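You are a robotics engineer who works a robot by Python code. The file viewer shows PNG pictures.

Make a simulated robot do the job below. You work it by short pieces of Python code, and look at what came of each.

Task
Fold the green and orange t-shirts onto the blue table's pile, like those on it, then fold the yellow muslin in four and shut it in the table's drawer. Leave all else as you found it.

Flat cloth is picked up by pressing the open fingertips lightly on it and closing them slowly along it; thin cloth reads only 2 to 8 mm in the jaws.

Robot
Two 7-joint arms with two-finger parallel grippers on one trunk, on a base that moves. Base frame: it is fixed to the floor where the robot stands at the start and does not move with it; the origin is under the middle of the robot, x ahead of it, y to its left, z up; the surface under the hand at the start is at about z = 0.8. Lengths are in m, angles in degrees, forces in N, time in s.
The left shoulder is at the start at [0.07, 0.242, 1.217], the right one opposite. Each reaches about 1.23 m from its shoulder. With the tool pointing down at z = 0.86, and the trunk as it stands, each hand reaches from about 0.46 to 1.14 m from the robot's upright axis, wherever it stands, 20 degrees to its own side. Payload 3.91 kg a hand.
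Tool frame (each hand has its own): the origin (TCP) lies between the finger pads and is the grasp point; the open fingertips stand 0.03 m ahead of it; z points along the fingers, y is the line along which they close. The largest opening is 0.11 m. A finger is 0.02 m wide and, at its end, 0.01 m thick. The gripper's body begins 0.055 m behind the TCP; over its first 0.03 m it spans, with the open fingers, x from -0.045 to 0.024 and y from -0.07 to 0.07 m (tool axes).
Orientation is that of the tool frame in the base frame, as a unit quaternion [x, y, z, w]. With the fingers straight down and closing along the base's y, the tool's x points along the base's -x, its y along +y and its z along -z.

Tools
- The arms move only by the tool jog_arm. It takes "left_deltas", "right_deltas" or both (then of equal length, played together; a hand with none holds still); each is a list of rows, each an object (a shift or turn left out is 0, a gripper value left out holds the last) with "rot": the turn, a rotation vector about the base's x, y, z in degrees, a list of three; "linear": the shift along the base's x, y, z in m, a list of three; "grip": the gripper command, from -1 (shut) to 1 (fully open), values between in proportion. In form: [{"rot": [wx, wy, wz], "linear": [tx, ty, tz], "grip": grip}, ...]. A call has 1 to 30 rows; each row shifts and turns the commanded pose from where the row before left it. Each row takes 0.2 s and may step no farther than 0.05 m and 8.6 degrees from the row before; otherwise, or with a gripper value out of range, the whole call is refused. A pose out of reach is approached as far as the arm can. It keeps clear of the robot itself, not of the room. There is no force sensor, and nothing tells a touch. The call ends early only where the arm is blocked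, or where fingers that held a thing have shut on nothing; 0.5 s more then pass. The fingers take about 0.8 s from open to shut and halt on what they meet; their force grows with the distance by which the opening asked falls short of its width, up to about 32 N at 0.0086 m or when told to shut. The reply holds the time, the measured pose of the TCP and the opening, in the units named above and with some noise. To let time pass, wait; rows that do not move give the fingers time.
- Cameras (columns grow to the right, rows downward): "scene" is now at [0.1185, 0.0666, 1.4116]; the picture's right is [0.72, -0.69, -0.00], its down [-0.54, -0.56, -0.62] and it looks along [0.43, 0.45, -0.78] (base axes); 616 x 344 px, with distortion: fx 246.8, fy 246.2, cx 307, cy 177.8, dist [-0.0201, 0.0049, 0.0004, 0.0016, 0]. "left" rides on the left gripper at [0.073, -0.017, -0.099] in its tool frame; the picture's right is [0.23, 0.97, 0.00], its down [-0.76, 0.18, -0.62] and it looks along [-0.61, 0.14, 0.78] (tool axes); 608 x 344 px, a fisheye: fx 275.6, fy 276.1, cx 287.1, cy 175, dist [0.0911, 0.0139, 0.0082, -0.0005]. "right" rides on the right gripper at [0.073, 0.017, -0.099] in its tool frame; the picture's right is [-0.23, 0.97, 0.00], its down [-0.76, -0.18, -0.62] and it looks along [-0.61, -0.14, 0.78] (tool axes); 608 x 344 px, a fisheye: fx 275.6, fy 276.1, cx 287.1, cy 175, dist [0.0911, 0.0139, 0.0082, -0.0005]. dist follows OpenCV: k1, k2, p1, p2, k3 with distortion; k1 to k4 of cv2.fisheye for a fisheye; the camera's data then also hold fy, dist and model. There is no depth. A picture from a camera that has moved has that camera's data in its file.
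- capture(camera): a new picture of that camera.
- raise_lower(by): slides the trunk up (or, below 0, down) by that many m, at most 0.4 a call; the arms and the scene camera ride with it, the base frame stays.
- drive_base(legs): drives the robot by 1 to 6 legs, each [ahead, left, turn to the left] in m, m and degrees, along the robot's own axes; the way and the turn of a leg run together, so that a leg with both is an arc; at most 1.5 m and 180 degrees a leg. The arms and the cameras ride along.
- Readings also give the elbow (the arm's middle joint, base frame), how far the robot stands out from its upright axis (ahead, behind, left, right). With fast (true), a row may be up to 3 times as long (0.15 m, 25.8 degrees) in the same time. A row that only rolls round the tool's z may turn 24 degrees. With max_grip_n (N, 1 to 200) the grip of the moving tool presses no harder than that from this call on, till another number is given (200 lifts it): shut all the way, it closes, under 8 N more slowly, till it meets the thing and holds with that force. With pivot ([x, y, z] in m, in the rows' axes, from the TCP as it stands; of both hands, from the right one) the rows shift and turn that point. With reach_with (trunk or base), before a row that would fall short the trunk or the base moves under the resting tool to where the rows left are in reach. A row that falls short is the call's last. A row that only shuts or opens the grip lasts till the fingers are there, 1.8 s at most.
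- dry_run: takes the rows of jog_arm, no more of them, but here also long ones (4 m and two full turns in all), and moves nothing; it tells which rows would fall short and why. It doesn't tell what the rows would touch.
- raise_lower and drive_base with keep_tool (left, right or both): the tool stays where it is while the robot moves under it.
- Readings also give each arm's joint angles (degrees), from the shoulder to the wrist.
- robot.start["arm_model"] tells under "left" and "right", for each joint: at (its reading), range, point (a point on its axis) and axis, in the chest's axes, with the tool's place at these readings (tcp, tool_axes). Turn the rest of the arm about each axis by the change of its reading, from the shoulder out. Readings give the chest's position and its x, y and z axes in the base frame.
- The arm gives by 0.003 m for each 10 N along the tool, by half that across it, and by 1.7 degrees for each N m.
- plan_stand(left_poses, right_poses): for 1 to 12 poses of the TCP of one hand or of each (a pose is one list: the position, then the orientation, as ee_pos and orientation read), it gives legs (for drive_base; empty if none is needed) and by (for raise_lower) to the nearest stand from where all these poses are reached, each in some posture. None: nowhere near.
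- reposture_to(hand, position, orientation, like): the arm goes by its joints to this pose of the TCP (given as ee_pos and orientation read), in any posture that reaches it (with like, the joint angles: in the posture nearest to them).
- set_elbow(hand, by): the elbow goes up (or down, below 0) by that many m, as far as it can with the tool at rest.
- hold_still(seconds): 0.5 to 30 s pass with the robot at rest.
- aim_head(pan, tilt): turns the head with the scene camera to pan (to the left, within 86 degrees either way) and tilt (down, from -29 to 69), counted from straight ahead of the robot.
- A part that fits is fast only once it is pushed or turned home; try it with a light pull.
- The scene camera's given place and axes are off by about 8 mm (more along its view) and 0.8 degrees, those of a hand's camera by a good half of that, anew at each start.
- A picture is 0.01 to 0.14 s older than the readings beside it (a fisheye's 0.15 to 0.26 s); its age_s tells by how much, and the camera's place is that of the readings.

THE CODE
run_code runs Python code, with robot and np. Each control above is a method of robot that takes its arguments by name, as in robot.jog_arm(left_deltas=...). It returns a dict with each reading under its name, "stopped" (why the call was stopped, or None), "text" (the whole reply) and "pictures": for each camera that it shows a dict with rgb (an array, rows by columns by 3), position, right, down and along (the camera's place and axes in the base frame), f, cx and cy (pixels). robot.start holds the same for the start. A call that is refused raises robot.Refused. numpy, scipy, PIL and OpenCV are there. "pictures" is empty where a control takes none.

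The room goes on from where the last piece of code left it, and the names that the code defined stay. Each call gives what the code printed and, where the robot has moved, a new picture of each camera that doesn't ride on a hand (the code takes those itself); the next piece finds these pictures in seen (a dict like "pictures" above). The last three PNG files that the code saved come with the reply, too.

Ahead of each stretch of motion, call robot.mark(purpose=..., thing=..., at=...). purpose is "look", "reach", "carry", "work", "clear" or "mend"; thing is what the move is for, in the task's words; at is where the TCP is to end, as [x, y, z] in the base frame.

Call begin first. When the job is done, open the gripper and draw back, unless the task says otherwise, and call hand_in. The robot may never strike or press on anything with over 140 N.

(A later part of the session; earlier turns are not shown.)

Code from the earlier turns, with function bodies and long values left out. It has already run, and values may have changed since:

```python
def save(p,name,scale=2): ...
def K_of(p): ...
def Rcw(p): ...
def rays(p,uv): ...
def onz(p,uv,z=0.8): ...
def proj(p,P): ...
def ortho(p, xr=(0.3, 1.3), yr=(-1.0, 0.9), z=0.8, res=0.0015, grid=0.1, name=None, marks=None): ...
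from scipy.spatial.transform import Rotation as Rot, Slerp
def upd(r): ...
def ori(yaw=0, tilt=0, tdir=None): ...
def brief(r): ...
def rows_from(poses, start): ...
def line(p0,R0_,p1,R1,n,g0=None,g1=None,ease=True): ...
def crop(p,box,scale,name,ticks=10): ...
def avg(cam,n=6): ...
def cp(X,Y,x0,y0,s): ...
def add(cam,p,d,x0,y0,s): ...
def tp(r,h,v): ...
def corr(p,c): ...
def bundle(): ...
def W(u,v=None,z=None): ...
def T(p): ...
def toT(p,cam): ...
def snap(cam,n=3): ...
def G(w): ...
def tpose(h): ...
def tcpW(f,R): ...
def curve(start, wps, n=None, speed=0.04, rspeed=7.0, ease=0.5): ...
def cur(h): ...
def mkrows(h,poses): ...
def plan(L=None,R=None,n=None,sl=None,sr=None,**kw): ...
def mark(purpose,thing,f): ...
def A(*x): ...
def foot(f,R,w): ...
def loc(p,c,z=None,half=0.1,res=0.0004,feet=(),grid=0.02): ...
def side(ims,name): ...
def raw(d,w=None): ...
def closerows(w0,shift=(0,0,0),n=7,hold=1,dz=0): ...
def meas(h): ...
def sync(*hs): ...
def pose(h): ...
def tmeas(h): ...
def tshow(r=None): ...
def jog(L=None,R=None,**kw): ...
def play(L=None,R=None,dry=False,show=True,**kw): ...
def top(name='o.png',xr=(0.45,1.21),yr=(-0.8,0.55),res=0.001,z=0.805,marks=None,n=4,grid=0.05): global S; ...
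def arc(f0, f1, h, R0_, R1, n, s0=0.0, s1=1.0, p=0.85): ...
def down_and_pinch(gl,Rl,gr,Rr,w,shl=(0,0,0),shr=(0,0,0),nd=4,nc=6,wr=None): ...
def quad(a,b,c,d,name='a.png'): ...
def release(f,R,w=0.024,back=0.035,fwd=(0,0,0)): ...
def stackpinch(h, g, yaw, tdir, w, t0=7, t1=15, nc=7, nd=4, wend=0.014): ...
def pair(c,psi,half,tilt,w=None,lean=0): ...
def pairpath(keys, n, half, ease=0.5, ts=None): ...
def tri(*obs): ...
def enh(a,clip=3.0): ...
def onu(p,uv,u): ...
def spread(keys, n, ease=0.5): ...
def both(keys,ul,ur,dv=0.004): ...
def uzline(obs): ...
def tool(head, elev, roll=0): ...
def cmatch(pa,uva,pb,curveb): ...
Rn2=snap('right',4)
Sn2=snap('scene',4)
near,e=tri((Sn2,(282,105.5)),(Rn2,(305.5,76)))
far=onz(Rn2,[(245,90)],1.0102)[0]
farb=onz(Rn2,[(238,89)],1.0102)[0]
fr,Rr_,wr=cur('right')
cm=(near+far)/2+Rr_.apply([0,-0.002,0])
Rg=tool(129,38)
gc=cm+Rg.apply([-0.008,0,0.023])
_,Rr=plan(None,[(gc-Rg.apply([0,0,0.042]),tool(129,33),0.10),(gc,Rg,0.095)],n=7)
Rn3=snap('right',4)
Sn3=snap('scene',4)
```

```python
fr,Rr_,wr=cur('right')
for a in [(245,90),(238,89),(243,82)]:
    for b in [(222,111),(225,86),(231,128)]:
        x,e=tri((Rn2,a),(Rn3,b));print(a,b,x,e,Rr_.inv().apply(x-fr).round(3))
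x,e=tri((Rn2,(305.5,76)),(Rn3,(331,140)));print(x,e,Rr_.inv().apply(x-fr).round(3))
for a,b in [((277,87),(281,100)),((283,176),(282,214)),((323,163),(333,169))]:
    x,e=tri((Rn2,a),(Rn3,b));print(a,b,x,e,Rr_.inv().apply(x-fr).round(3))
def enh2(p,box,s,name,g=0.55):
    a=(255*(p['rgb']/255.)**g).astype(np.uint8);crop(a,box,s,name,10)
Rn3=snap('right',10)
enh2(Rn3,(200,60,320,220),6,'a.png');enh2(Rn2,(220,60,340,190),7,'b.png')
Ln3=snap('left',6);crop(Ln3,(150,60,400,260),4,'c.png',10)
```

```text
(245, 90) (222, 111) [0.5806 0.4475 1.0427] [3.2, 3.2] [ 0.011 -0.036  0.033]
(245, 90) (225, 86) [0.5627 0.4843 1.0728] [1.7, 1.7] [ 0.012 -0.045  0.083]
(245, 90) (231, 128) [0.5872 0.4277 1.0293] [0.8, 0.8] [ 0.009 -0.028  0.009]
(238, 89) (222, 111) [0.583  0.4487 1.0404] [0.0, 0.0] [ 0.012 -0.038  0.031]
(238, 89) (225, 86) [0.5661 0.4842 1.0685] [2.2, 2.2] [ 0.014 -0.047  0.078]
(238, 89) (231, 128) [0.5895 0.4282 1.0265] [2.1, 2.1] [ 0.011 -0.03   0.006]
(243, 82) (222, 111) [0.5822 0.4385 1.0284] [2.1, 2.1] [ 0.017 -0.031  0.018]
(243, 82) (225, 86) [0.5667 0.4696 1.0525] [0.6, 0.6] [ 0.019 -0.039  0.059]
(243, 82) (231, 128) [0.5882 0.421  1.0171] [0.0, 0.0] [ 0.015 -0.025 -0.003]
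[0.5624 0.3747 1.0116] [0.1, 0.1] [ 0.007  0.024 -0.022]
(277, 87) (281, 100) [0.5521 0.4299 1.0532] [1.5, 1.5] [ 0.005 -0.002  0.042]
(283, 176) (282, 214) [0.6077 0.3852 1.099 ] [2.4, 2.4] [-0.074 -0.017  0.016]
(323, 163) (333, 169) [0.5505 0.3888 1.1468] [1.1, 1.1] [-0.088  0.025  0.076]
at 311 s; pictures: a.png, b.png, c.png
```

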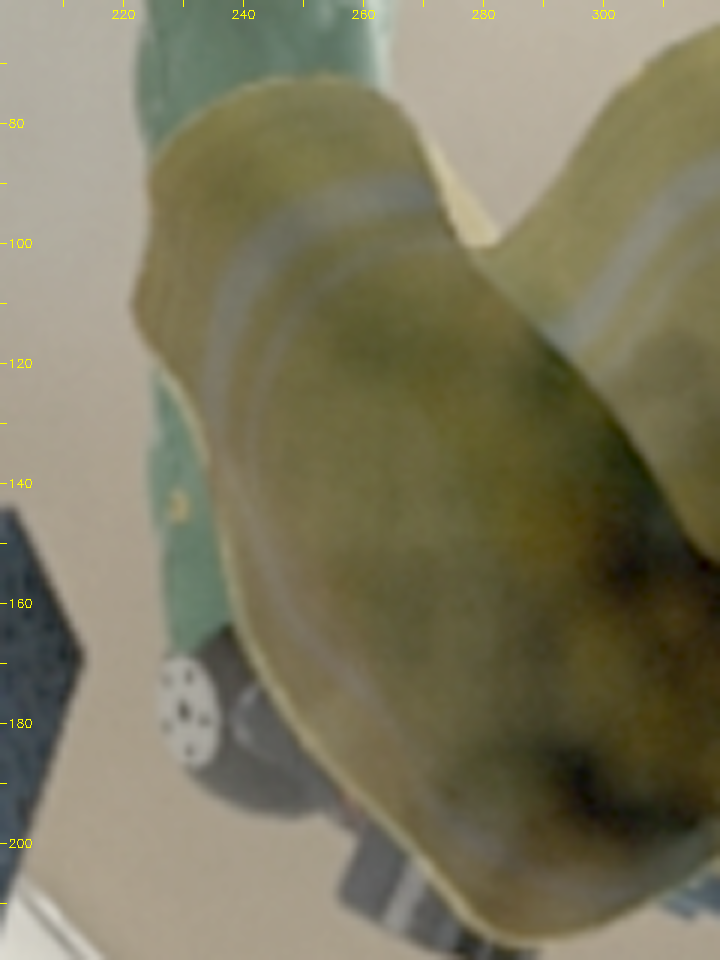

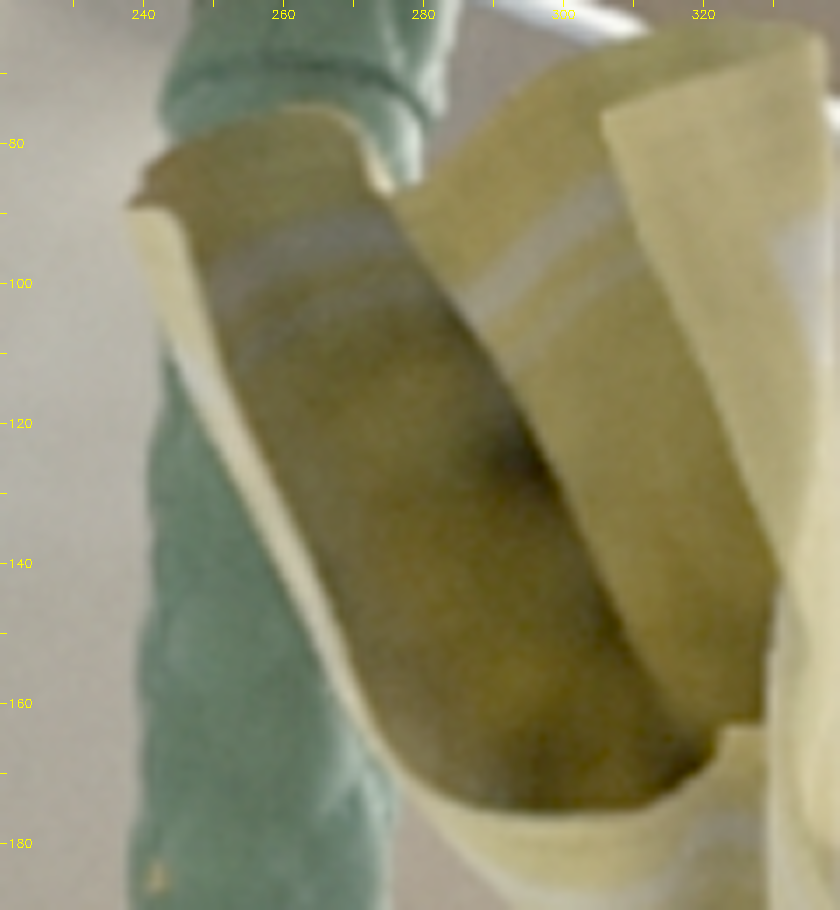

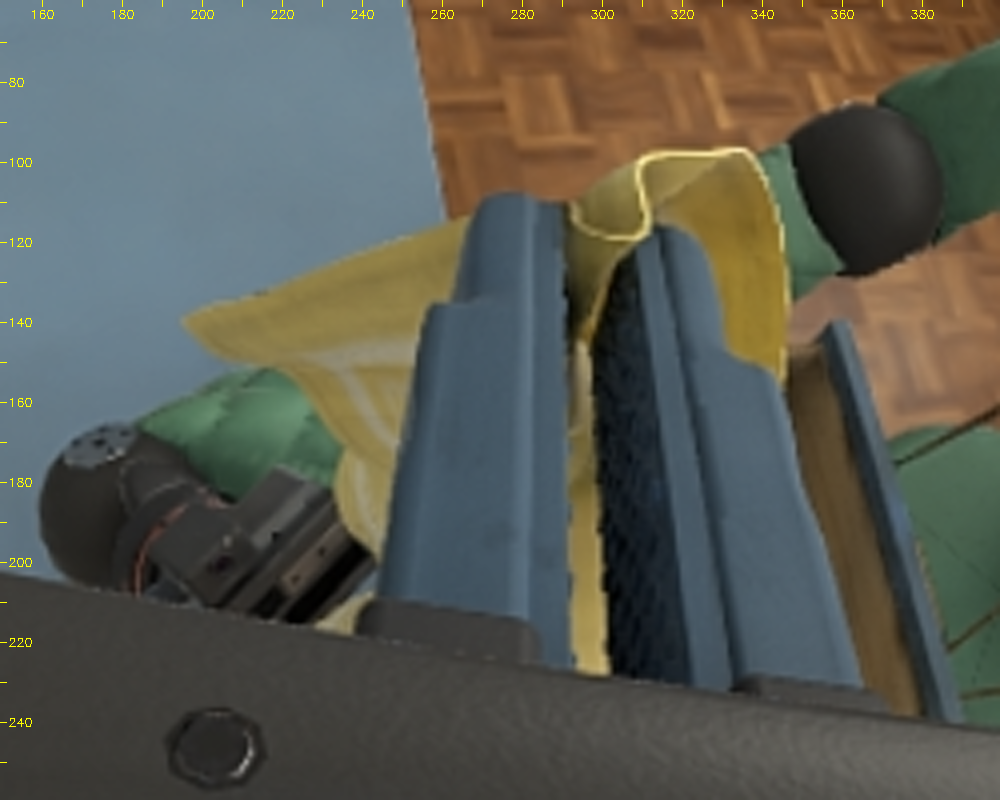

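```python
mark('reach','yellow muslin, both lower corners',gc)
play(None,[(gc,Rg,w) for w in (0.08,0.065,0.05,0.036,0.026)])
Rn4=snap('right',6);Sn4=snap('scene',4)
enh2(Rn4,(200,40,400,250),5,'a.png',0.7)
crop(Sn4,(235,20,335,140),7,'b.png',5)
```

```text
t 313.2 stopped None
  left tip [0.569 0.38  1.31 ] off mm [-1.  0.  0.] deg 0.1 z [-0.27 -0.82 -0.5 ] y [-0.95  0.31  0.  ] w 0.0072 q [90, 35, -66, 76, 138, -84, 120] elb [0.23 0.82 1.24]
  right tip [0.5728 0.3997 1.0312] off mm [-0.6 -0.3  0.1] deg 0.4 z [-0.5   0.61  0.62] y [-0.77 -0.63  0.  ] w 0.026 q [48, -2, -24, 51, 147, -100, -74] elb [0.2  0.09 0.88]
at 314 s; pictures: scene, a.png, b.png
```

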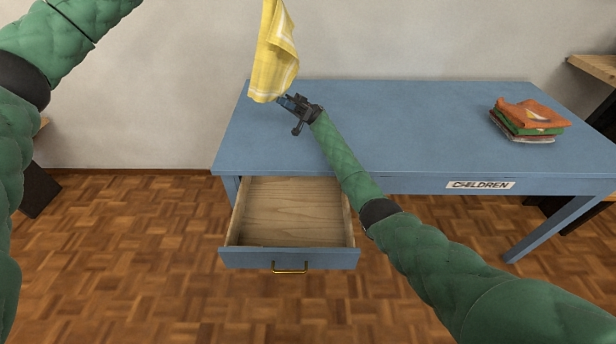

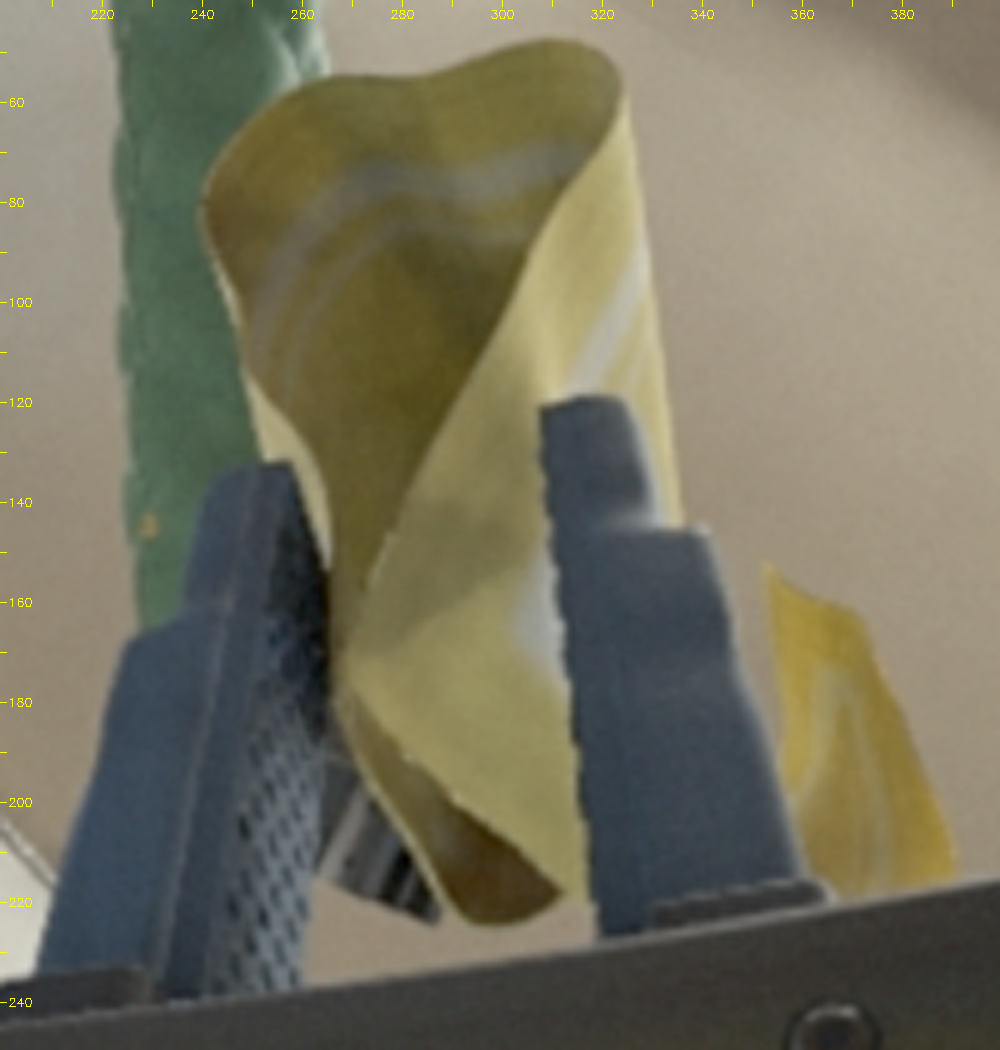

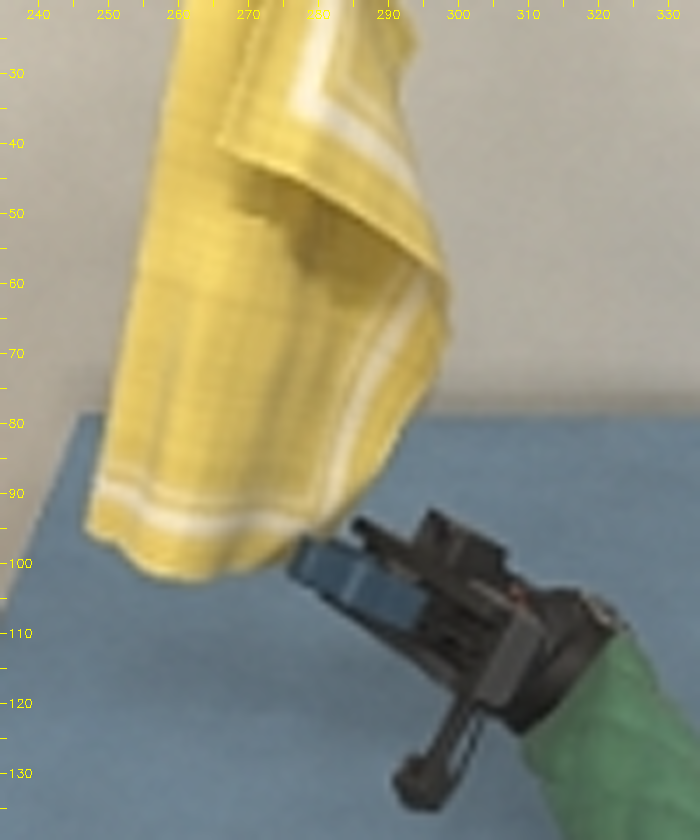

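```python
play(None,[(gc,Rg,w) for w in (0.014,0.0,0.0,0.0)])
Rn5=snap('right',6);Sn5=snap('scene',4)
enh2(Rn5,(200,20,400,250),5,'a.png',0.7)
crop(Sn5,(235,20,335,140),7,'b.png',5)
```

```text
t 315.3 stopped None
  left tip [0.569  0.3799 1.31  ] off mm [-1.  -0.1  0. ] deg 0.1 z [-0.27 -0.82 -0.5 ] y [-0.95  0.31  0.  ] w 0.0072 q [90, 35, -66, 76, 138, -84, 120] elb [0.23 0.82 1.24]
  right tip [0.5728 0.4002 1.031 ] off mm [-0.5  0.2 -0.1] deg 0.6 z [-0.49  0.62  0.62] y [-0.78 -0.63  0.01] w 0.0022 q [48, -2, -24, 51, 147, -100, -74] elb [0.2  0.09 0.88]
at 316 s; pictures: scene, a.png, b.png
```

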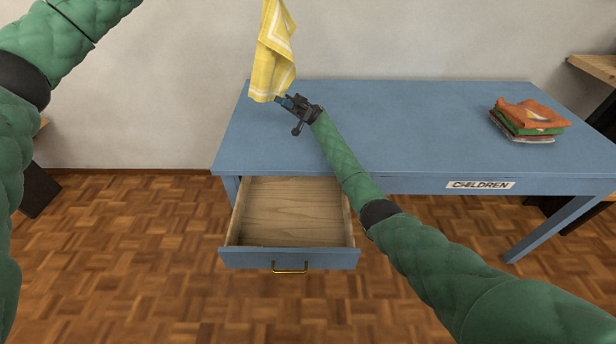

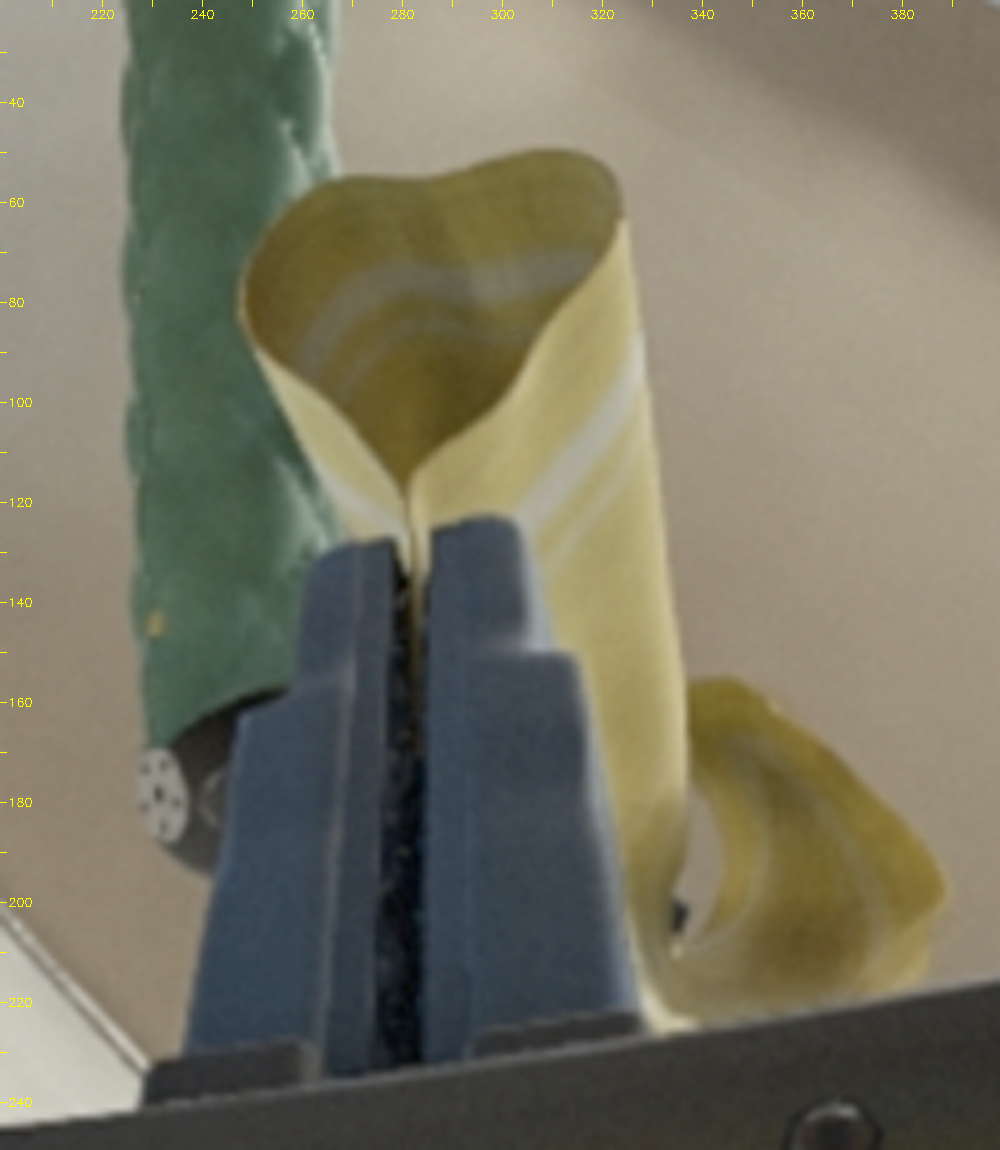

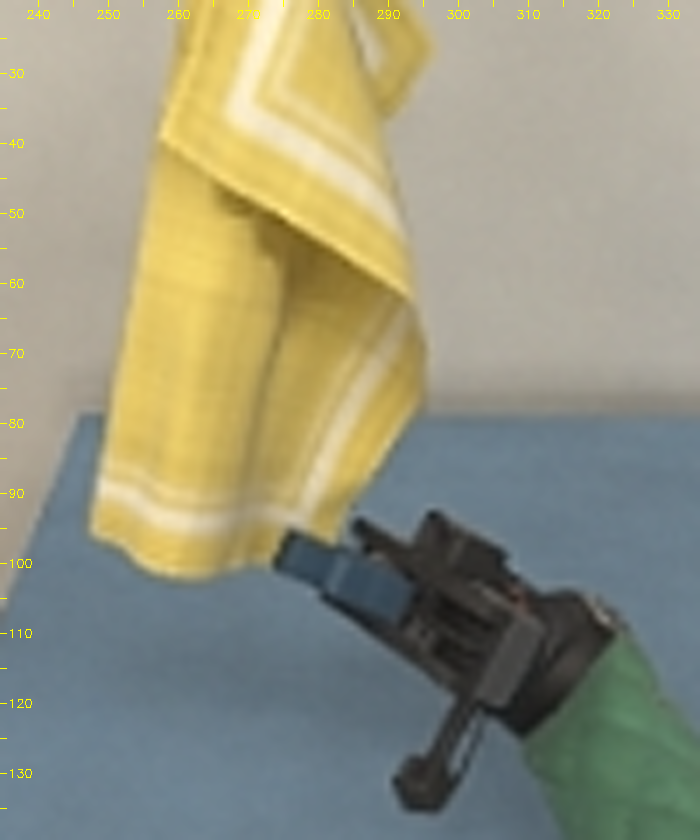

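```python
def drylong(L=None,R=None,step=None):
    n=max(len(L or []),len(R or []));step=step or int(np.ceil(n/29))
    idx=sorted(set(list(range(step-1,n,step))+[n-1]));d={}
    for h,ps in [('left',L),('right',R)]:
        if ps:
            ps=list(ps)+[(ps[-1][0],ps[-1][1],None)]*(n-len(ps)); d[h+'_deltas']=mkrows(h,[ps[i] for i in idx])
    t=robot.dry_run(**d)['text'];print('dry',n,'step',step,t);return 'every row' in t
Ro=ori(90,60,-90)
Rw=[(A(0.46,0.36,1.09),tool(112,20,45),None),(A(0.37,0.32,1.19),tool(97,0,95),None),(A(0.36,0.31,1.235),tool(90,-22,145),None),(A(0.36,0.31,1.24),tool(90,-35,180),None)]
n=32
Rr=curve(cur('right'),Rw,n)
Lw=[(A(0.59,0.41,1.28),Rot.from_euler('z',-10,degrees=True)*Ro,None),(A(0.60,0.43,1.20),Ro,None),(A(0.56,0.44,1.11),Ro,None),(A(0.51,0.45,1.06),Ro,None)]
Ll=curve(cur('left'),Lw,n)
print([round(float(np.linalg.norm(a[0]-b[0])),3) for a,b in zip(Ll,Rr)])
print(max(np.linalg.norm(r['rot']) for r in mkrows('right',Rr)))
drylong(Ll,Rr)
```

```text
[0.27, 0.262, 0.254, 0.247, 0.24, 0.235, 0.23, 0.226, 0.222, 0.221, 0.223, 0.227, 0.234, 0.242, 0.249, 0.253, 0.255, 0.256, 0.258, 0.26, 0.262, 0.265, 0.267, 0.269, 0.27, 0.27, 0.271, 0.272, 0.272, 0.272, 0.273, 0.273]
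6.763564125157881
dry 32 step 2 every row is in reach
at 316 s; pictures: scene
```

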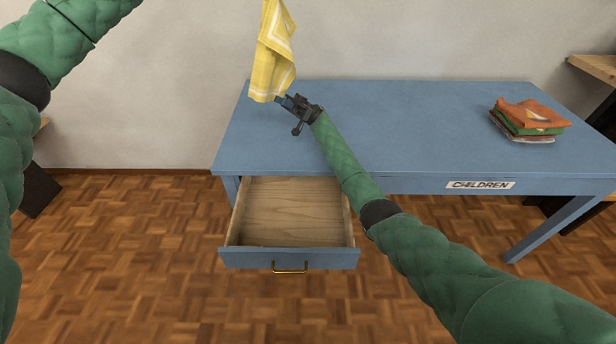

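```python
Rw=[(A(0.49,0.365,1.12),tool(112,20,45),None),(A(0.38,0.325,1.215),tool(97,0,95),None),(A(0.36,0.31,1.245),tool(90,-22,145),None),(A(0.36,0.31,1.25),tool(90,-35,180),None)]
n=30
Rr=curve(cur('right'),Rw,n)
Lw=[(A(0.605,0.42,1.30),Rot.from_euler('z',-10,degrees=True)*Ro,None),(A(0.61,0.43,1.22),Ro,None),(A(0.56,0.44,1.12),Ro,None),(A(0.51,0.45,1.07),Ro,None)]
Ll=curve(cur('left'),Lw,n)
print([round(float(np.linalg.norm(a[0]-b[0])),3) for a,b in zip(Ll,Rr)])
if play(Ll,Rr,dry=True):
    mark('work','yellow muslin, turn it over to hang from the paired corners',A(0.36,0.31,1.25))
    play(Ll[:10],Rr[:10])
```

```text
[0.268, 0.258, 0.248, 0.24, 0.233, 0.226, 0.219, 0.211, 0.205, 0.204, 0.209, 0.218, 0.231, 0.242, 0.25, 0.253, 0.256, 0.259, 0.262, 0.264, 0.266, 0.268, 0.269, 0.27, 0.27, 0.271, 0.271, 0.272, 0.272, 0.273]
dry 30 every row is in reach
t 319.4 stopped None
  left tip [0.6078 0.4256 1.2606] off mm [-1.2 -1.1  0.2] deg 0.2 z [-0.07 -0.86 -0.5 ] y [-1.    0.08  0.  ] w 0.0073 q [88, 40, -68, 78, 133, -75, 124] elb [0.21 0.86 1.22]
  right tip [0.452  0.3506 1.1534] off mm [-0.4 -0.9  0.4] deg 0.3 z [-0.26  0.93  0.26] y [-0.4  -0.35  0.85] w 0.0022 q [43, 22, -34, 99, 136, -60, -2] elb [ 0.15 -0.13  0.87]
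at 319 s; pictures: scene
```

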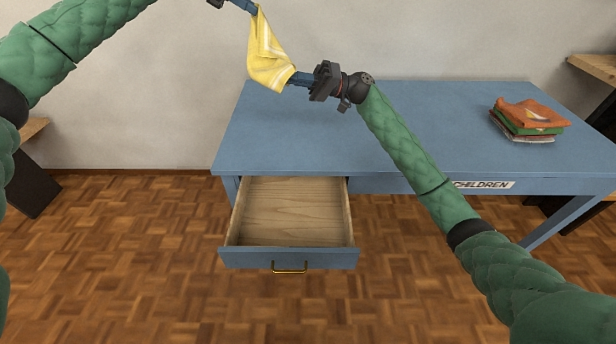

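```python
play(Ll[10:],Rr[10:])
Sn=snap('scene',4);Rn=snap('right',3);Ln=snap('left',3)
crop(Sn,(200,0,380,180),5,'a.png',10);crop(Rn,(0,0,608,344),2,'b.png',20);crop(Ln,(0,0,608,344),2,'c.png',20)
```

```text
t 323.9 stopped None
  left tip [0.5076 0.4482 1.0715] off mm [-2.4 -1.8  1.5] deg 0.7 z [-0.01 -0.87 -0.49] y [-1.    0.01  0.01] w 0.0072 q [73, 53, -70, 99, 129, -59, 121] elb [0.11 0.95 1.13]
  right tip [0.3594 0.3096 1.2502] off mm [-0.6 -0.4  0.2] deg 0.0 z [-0.    0.82 -0.57] y [ 1.  0. -0.] w 0.0022 q [99, 49, -82, 118, 122, -48, 155] elb [ 0.16 -0.33  1.29]
at 325 s; pictures: scene, a.png, b.png, c.png
```

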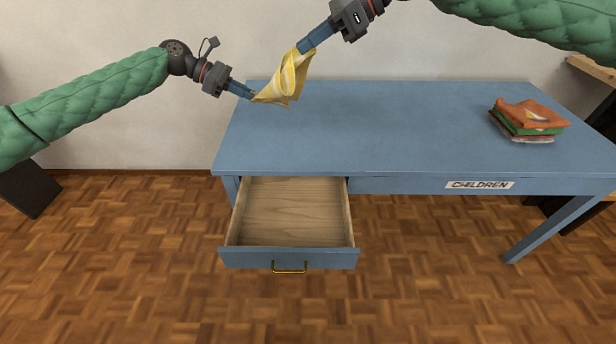

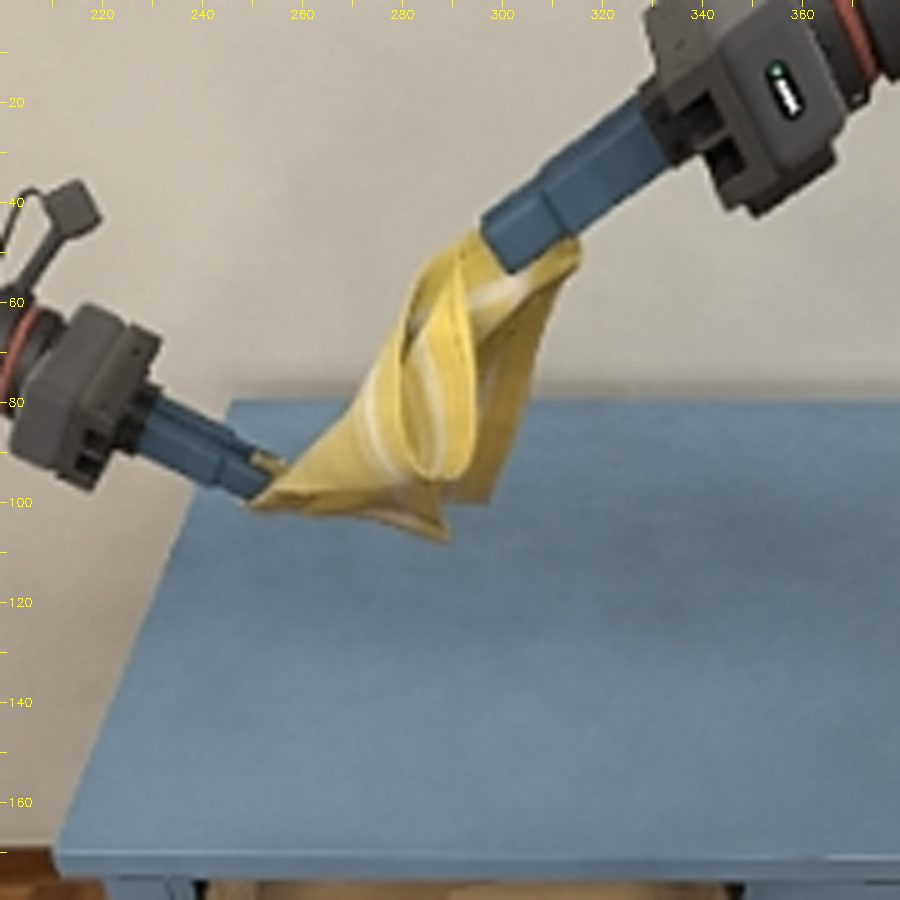

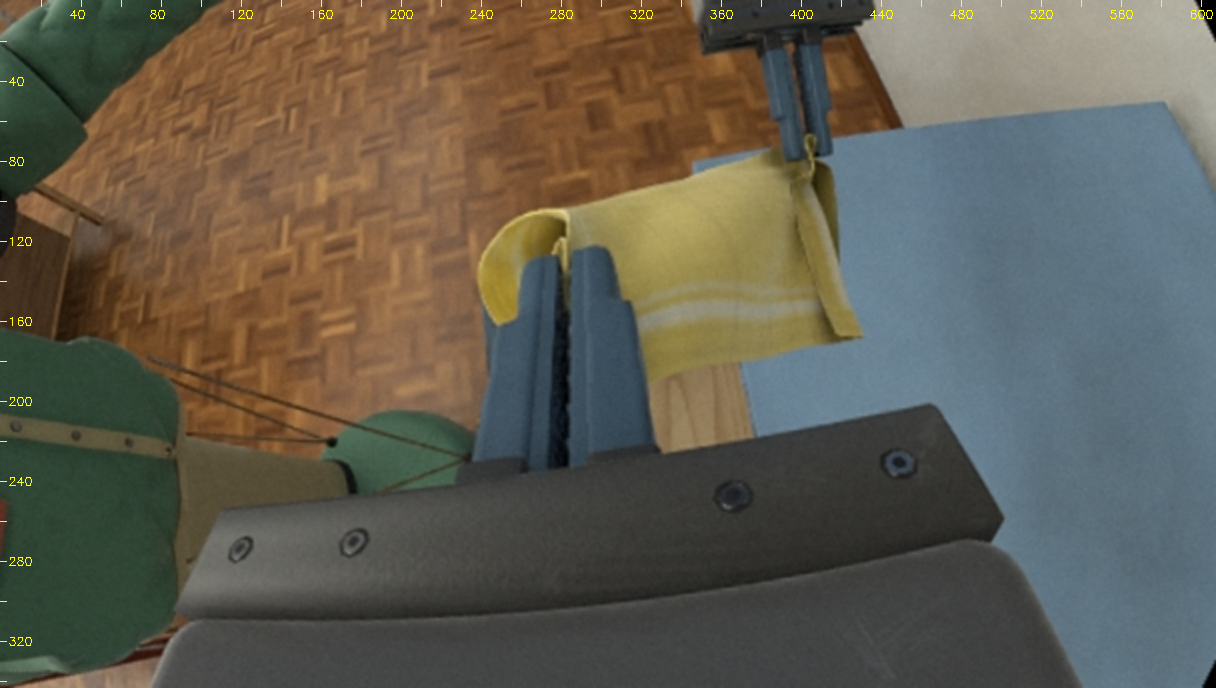

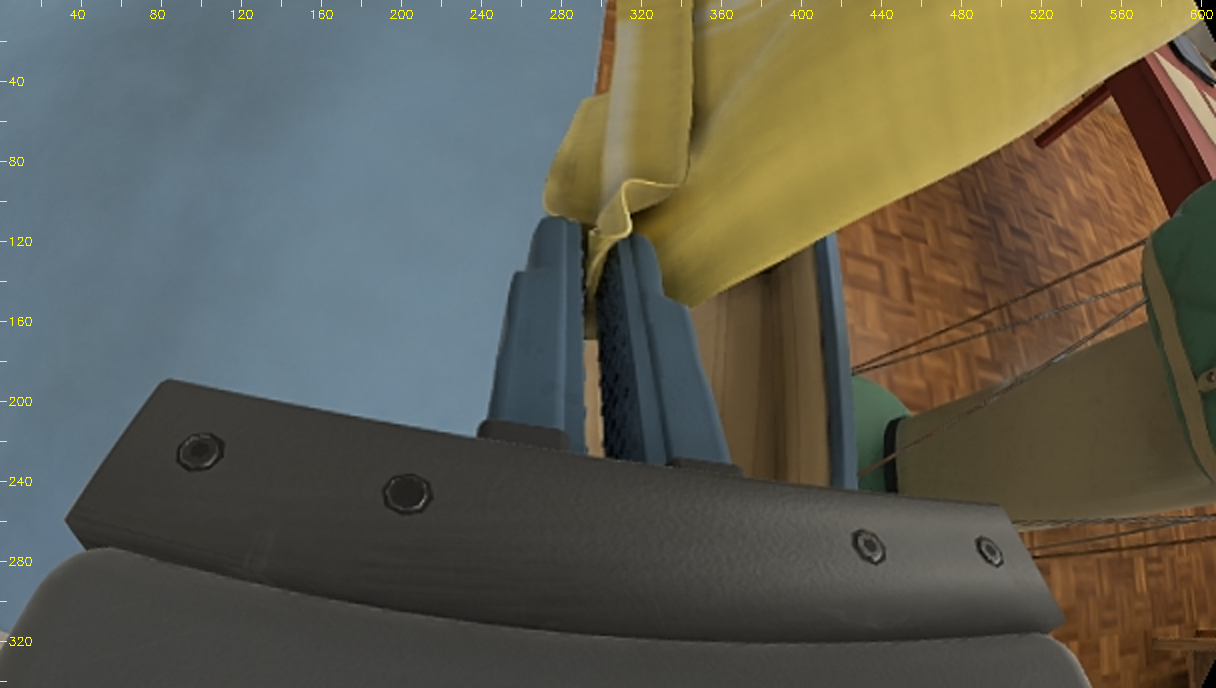

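```python
fl,Rl,_=cur('left')
Lp=[(fl,Rl,0.02),(fl,Rl,0.035),(fl+A(0,0.005,0.003),Rl,0.04)]
Lp+=curve(Lp[-1],[(A(0.485,0.52,1.085),tool(-90,-20,180),0.05),(A(0.37,0.52,1.07),tool(-90,10,180),0.06)],10)
if play(Lp,None,dry=True):
    mark('reach','yellow muslin, fold end of the short edge',A(0.37,0.52,1.07))
    play(Lp,None)
    robot.hold_still(seconds=1.5)
Sn=snap('scene',4);Rn=snap('right',3);Ln=snap('left',3)
crop(Sn,(200,0,380,200),5,'a.png',10);crop(Rn,(0,0,608,344),2,'b.png',20);crop(Ln,(0,0,608,344),2,'c.png',20)
```

```text
dry 13 every row is in reach
t 328.4 stopped None
  left tip [0.368  0.5192 1.0706] off mm [-2.  -0.8  0.6] deg 0.2 z [ 0.   -0.98  0.18] y [-1. -0. -0.] w 0.0603 q [27, 57, -30, 112, 158, -55, 96] elb [-0.07  0.98  0.96]
  right tip [0.3597 0.3091 1.251 ] off mm [-0.3 -0.9  1. ] deg 0.1 z [-0.    0.82 -0.57] y [1. 0. 0.] w 0.0022 q [99, 49, -82, 118, 122, -49, 155] elb [ 0.16 -0.33  1.28]
at 330 s; pictures: scene, a.png, b.png, c.png
```

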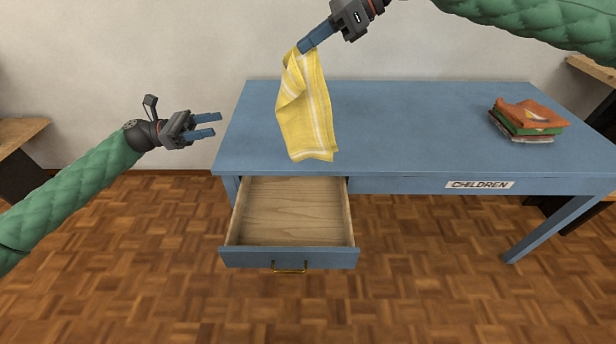

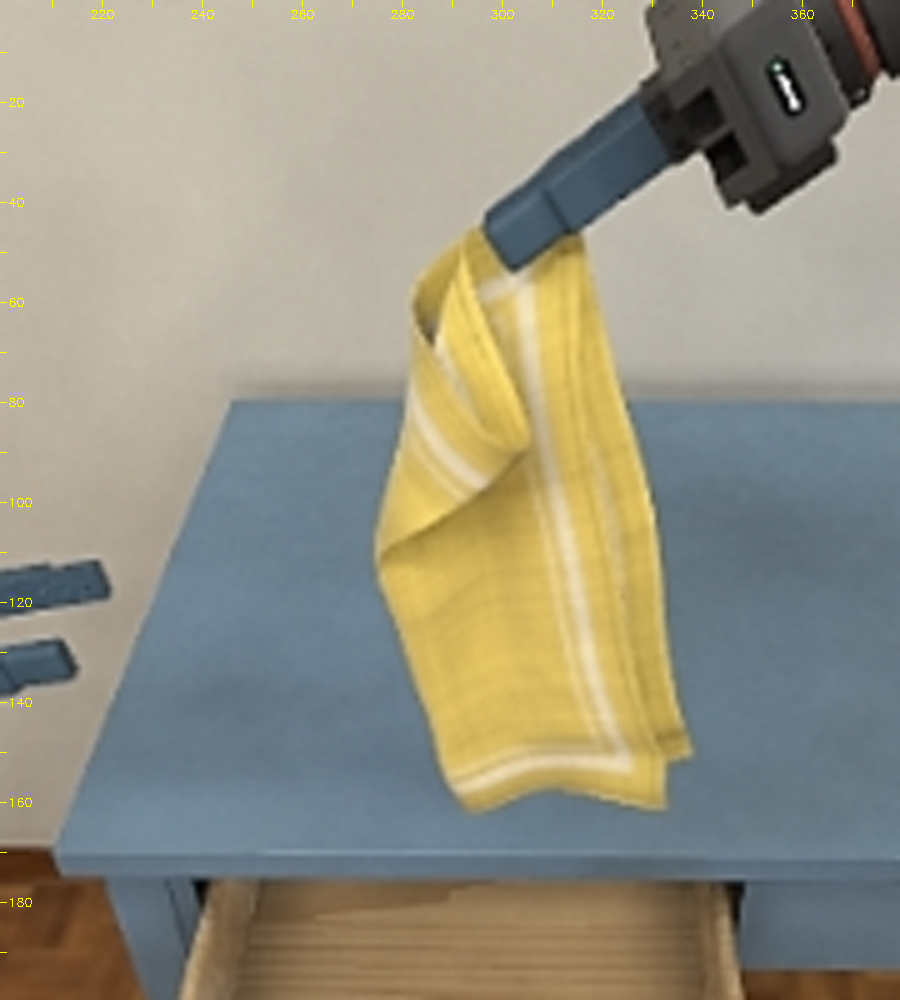

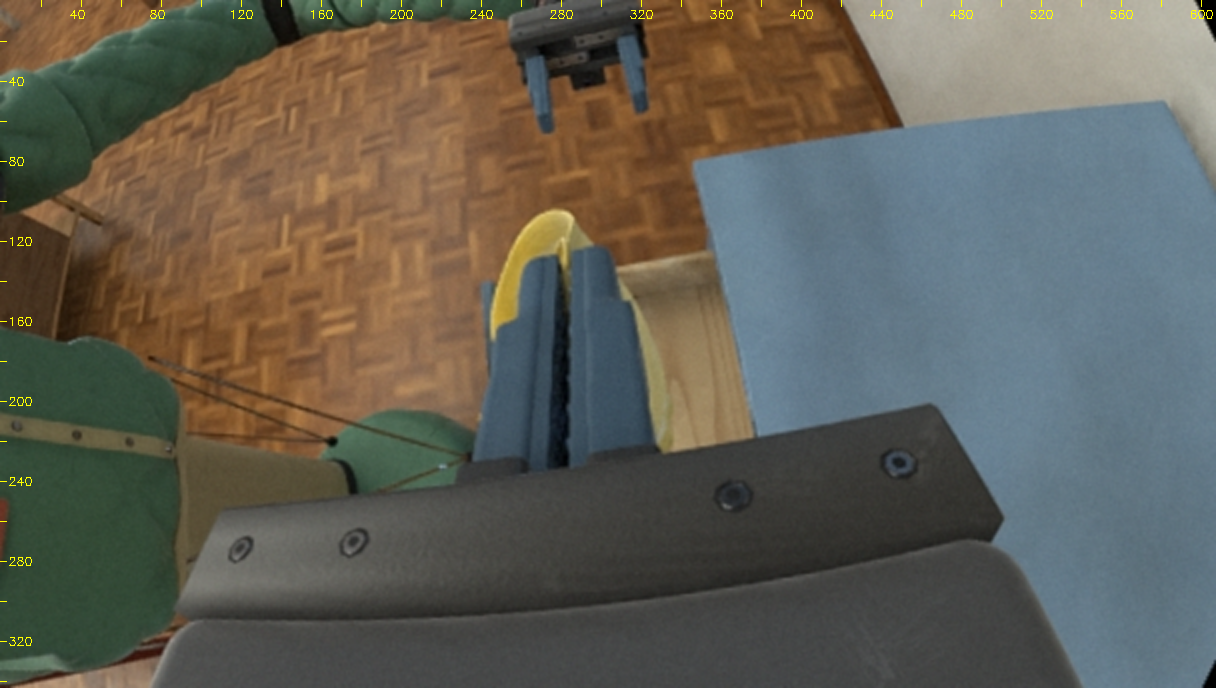

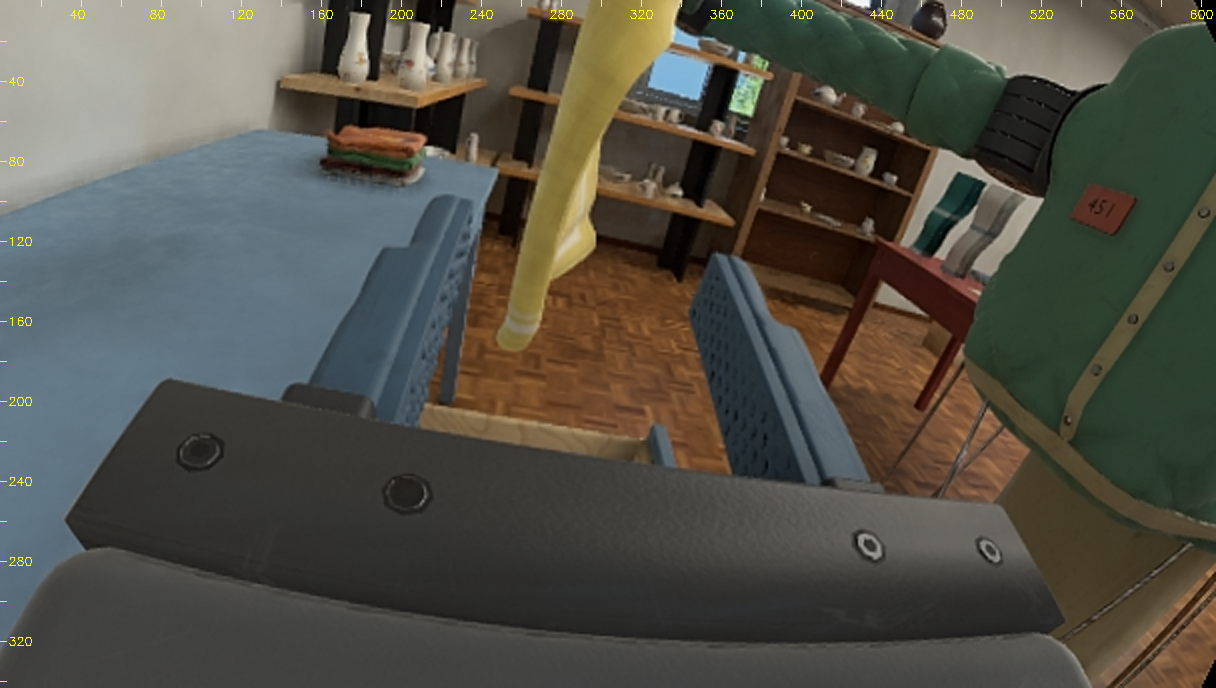

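```python
Ln=snap('left',8);Sn=snap('scene',8)
crop(Ln,(230,0,370,190),5,'a.png',10);crop(Sn,(265,35,345,125),11,'b.png',5)
for uv in [(335,20),(336,10),(330,26),(320,35)]:
    print(uv,cmatch(Ln,uv,Sn,[(305,88),(297,97),(285,104),(275,110)]))
print(tri((Sn,(293,162)),(Ln,(256,174))),tri((Sn,(333,161)),(Ln,(297,122))))
```

```text
(335, 20) (0.0, array([0.3305, 0.3536, 1.1413]), array([279.52261307, 107.28643216]))
(336, 10) (0.0, array([0.3289, 0.3357, 1.1536]), array([287.29145729, 102.66331658]))
(330, 26) (0.0, array([0.3354, 0.362 , 1.1335]), array([276.20603015, 109.27638191]))
(320, 35) (3.8, array([0.3445, 0.3665, 1.1238]), array([275., 110.]))
(array([0.375 , 0.3327, 0.9366]), [1.0, 1.0]) (array([0.3241, 0.2236, 0.9864]), [0.5, 0.5])
at 330 s; pictures: a.png, b.png
```

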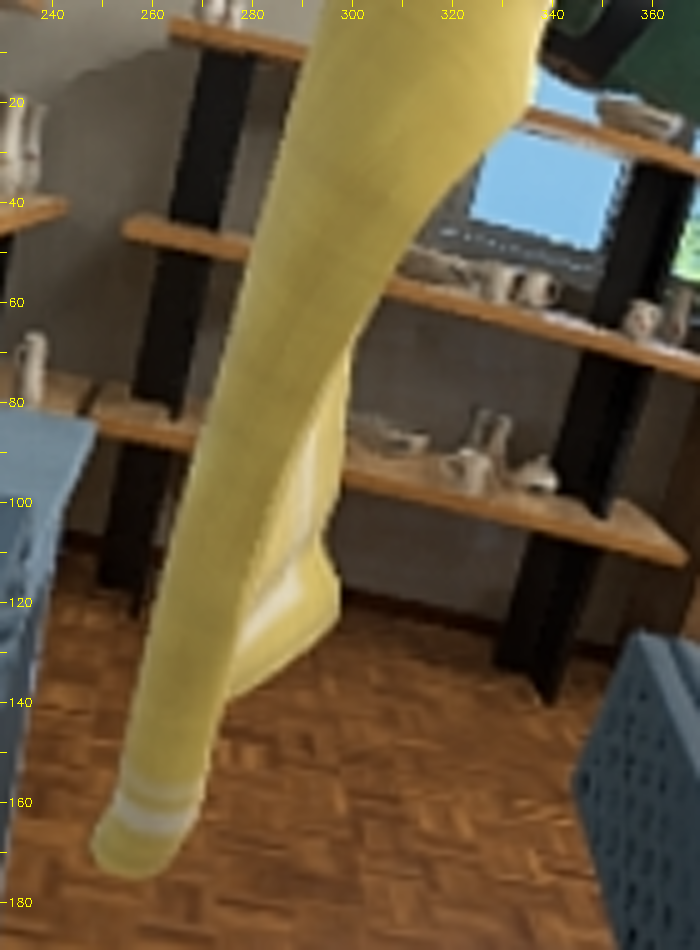

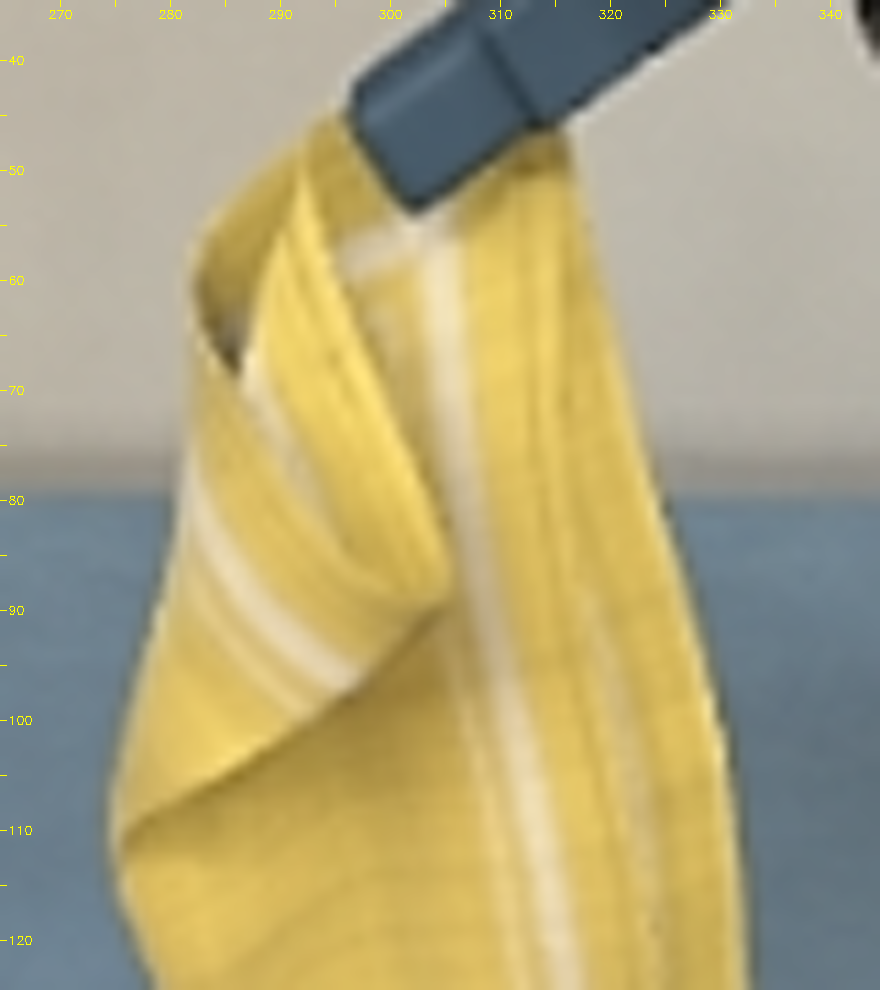

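```python
for hd,el,ro in [(30,-35,120),(30,-35,135),(15,-35,120),(0,-35,110),(45,-35,150),(30,-20,130),(10,-20,130),(0,-10,150)]:
    Rr=curve(cur('right'),[(A(0.43,0.25,1.25),tool(hd,el,ro),None)],14)
    print(hd,el,ro,end=' ');drylong(None,Rr)
for hd,el in [(-30,10),(-15,10),(0,10),(15,10)]:
    Ll=curve(cur('left'),[(A(0.36,0.30,1.16),tool(hd,el,180),None)],14)
    print('L',hd,el,end=' ');drylong(Ll,None)
```

```text
30 -35 120 dry 14 step 1 every row is in reach
30 -35 135 dry 14 step 1 every row is in reach
15 -35 120 dry 14 step 1 every row is in reach
0 -35 110 dry 14 step 1 every row is in reach
45 -35 150 dry 14 step 1 every row is in reach
30 -20 130 dry 14 step 1 every row is in reach
10 -20 130 dry 14 step 1 every row is in reach
0 -10 150 dry 14 step 1 every row is in reach
L -30 10 dry 14 step 1 every row is in reach
L -15 10 dry 14 step 1 every row is in reach
L 0 10 dry 14 step 1 every row is in reach
L 15 10 dry 14 step 1 every row is in reach
at 330 s; pictures: scene
```

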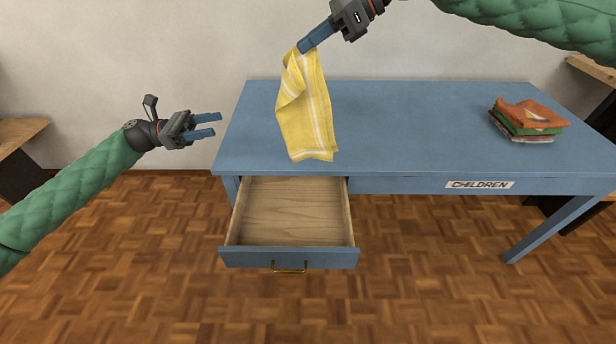

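```python
Ll,Rr=plan([(A(0.345,0.39,1.15),tool(-35,10,180),0.05)],[(A(0.50,0.25,1.25),tool(20,-35,130),None)],n=14)
if play(Ll,Rr,dry=True):
    mark('reach','yellow muslin, fold end of the short edge',A(0.345,0.39,1.15))
    play(Ll,Rr)
    robot.hold_still(seconds=1.0)
Sn6=snap('scene',6);Rn6=snap('right',3);Ln6=snap('left',6)
crop(Sn6,(230,0,390,160),6,'a.png',10);crop(Rn6,(0,0,608,344),2,'b.png',20);crop(Ln6,(0,0,608,344),2,'c.png',20)
```

```text
dry 14 right hand would fall short: row 9, 10, 11, 12, 13, 14 (row 9: joint 3, 7 at its end (1 is at the shoulder); short by 0.003 m and 2.0 degrees; another posture of the arm reaches the last pose; with reach_with the robot looks for a place from which the rows are in reach)
at 330 s; pictures: scene, a.png, b.png, c.png
```

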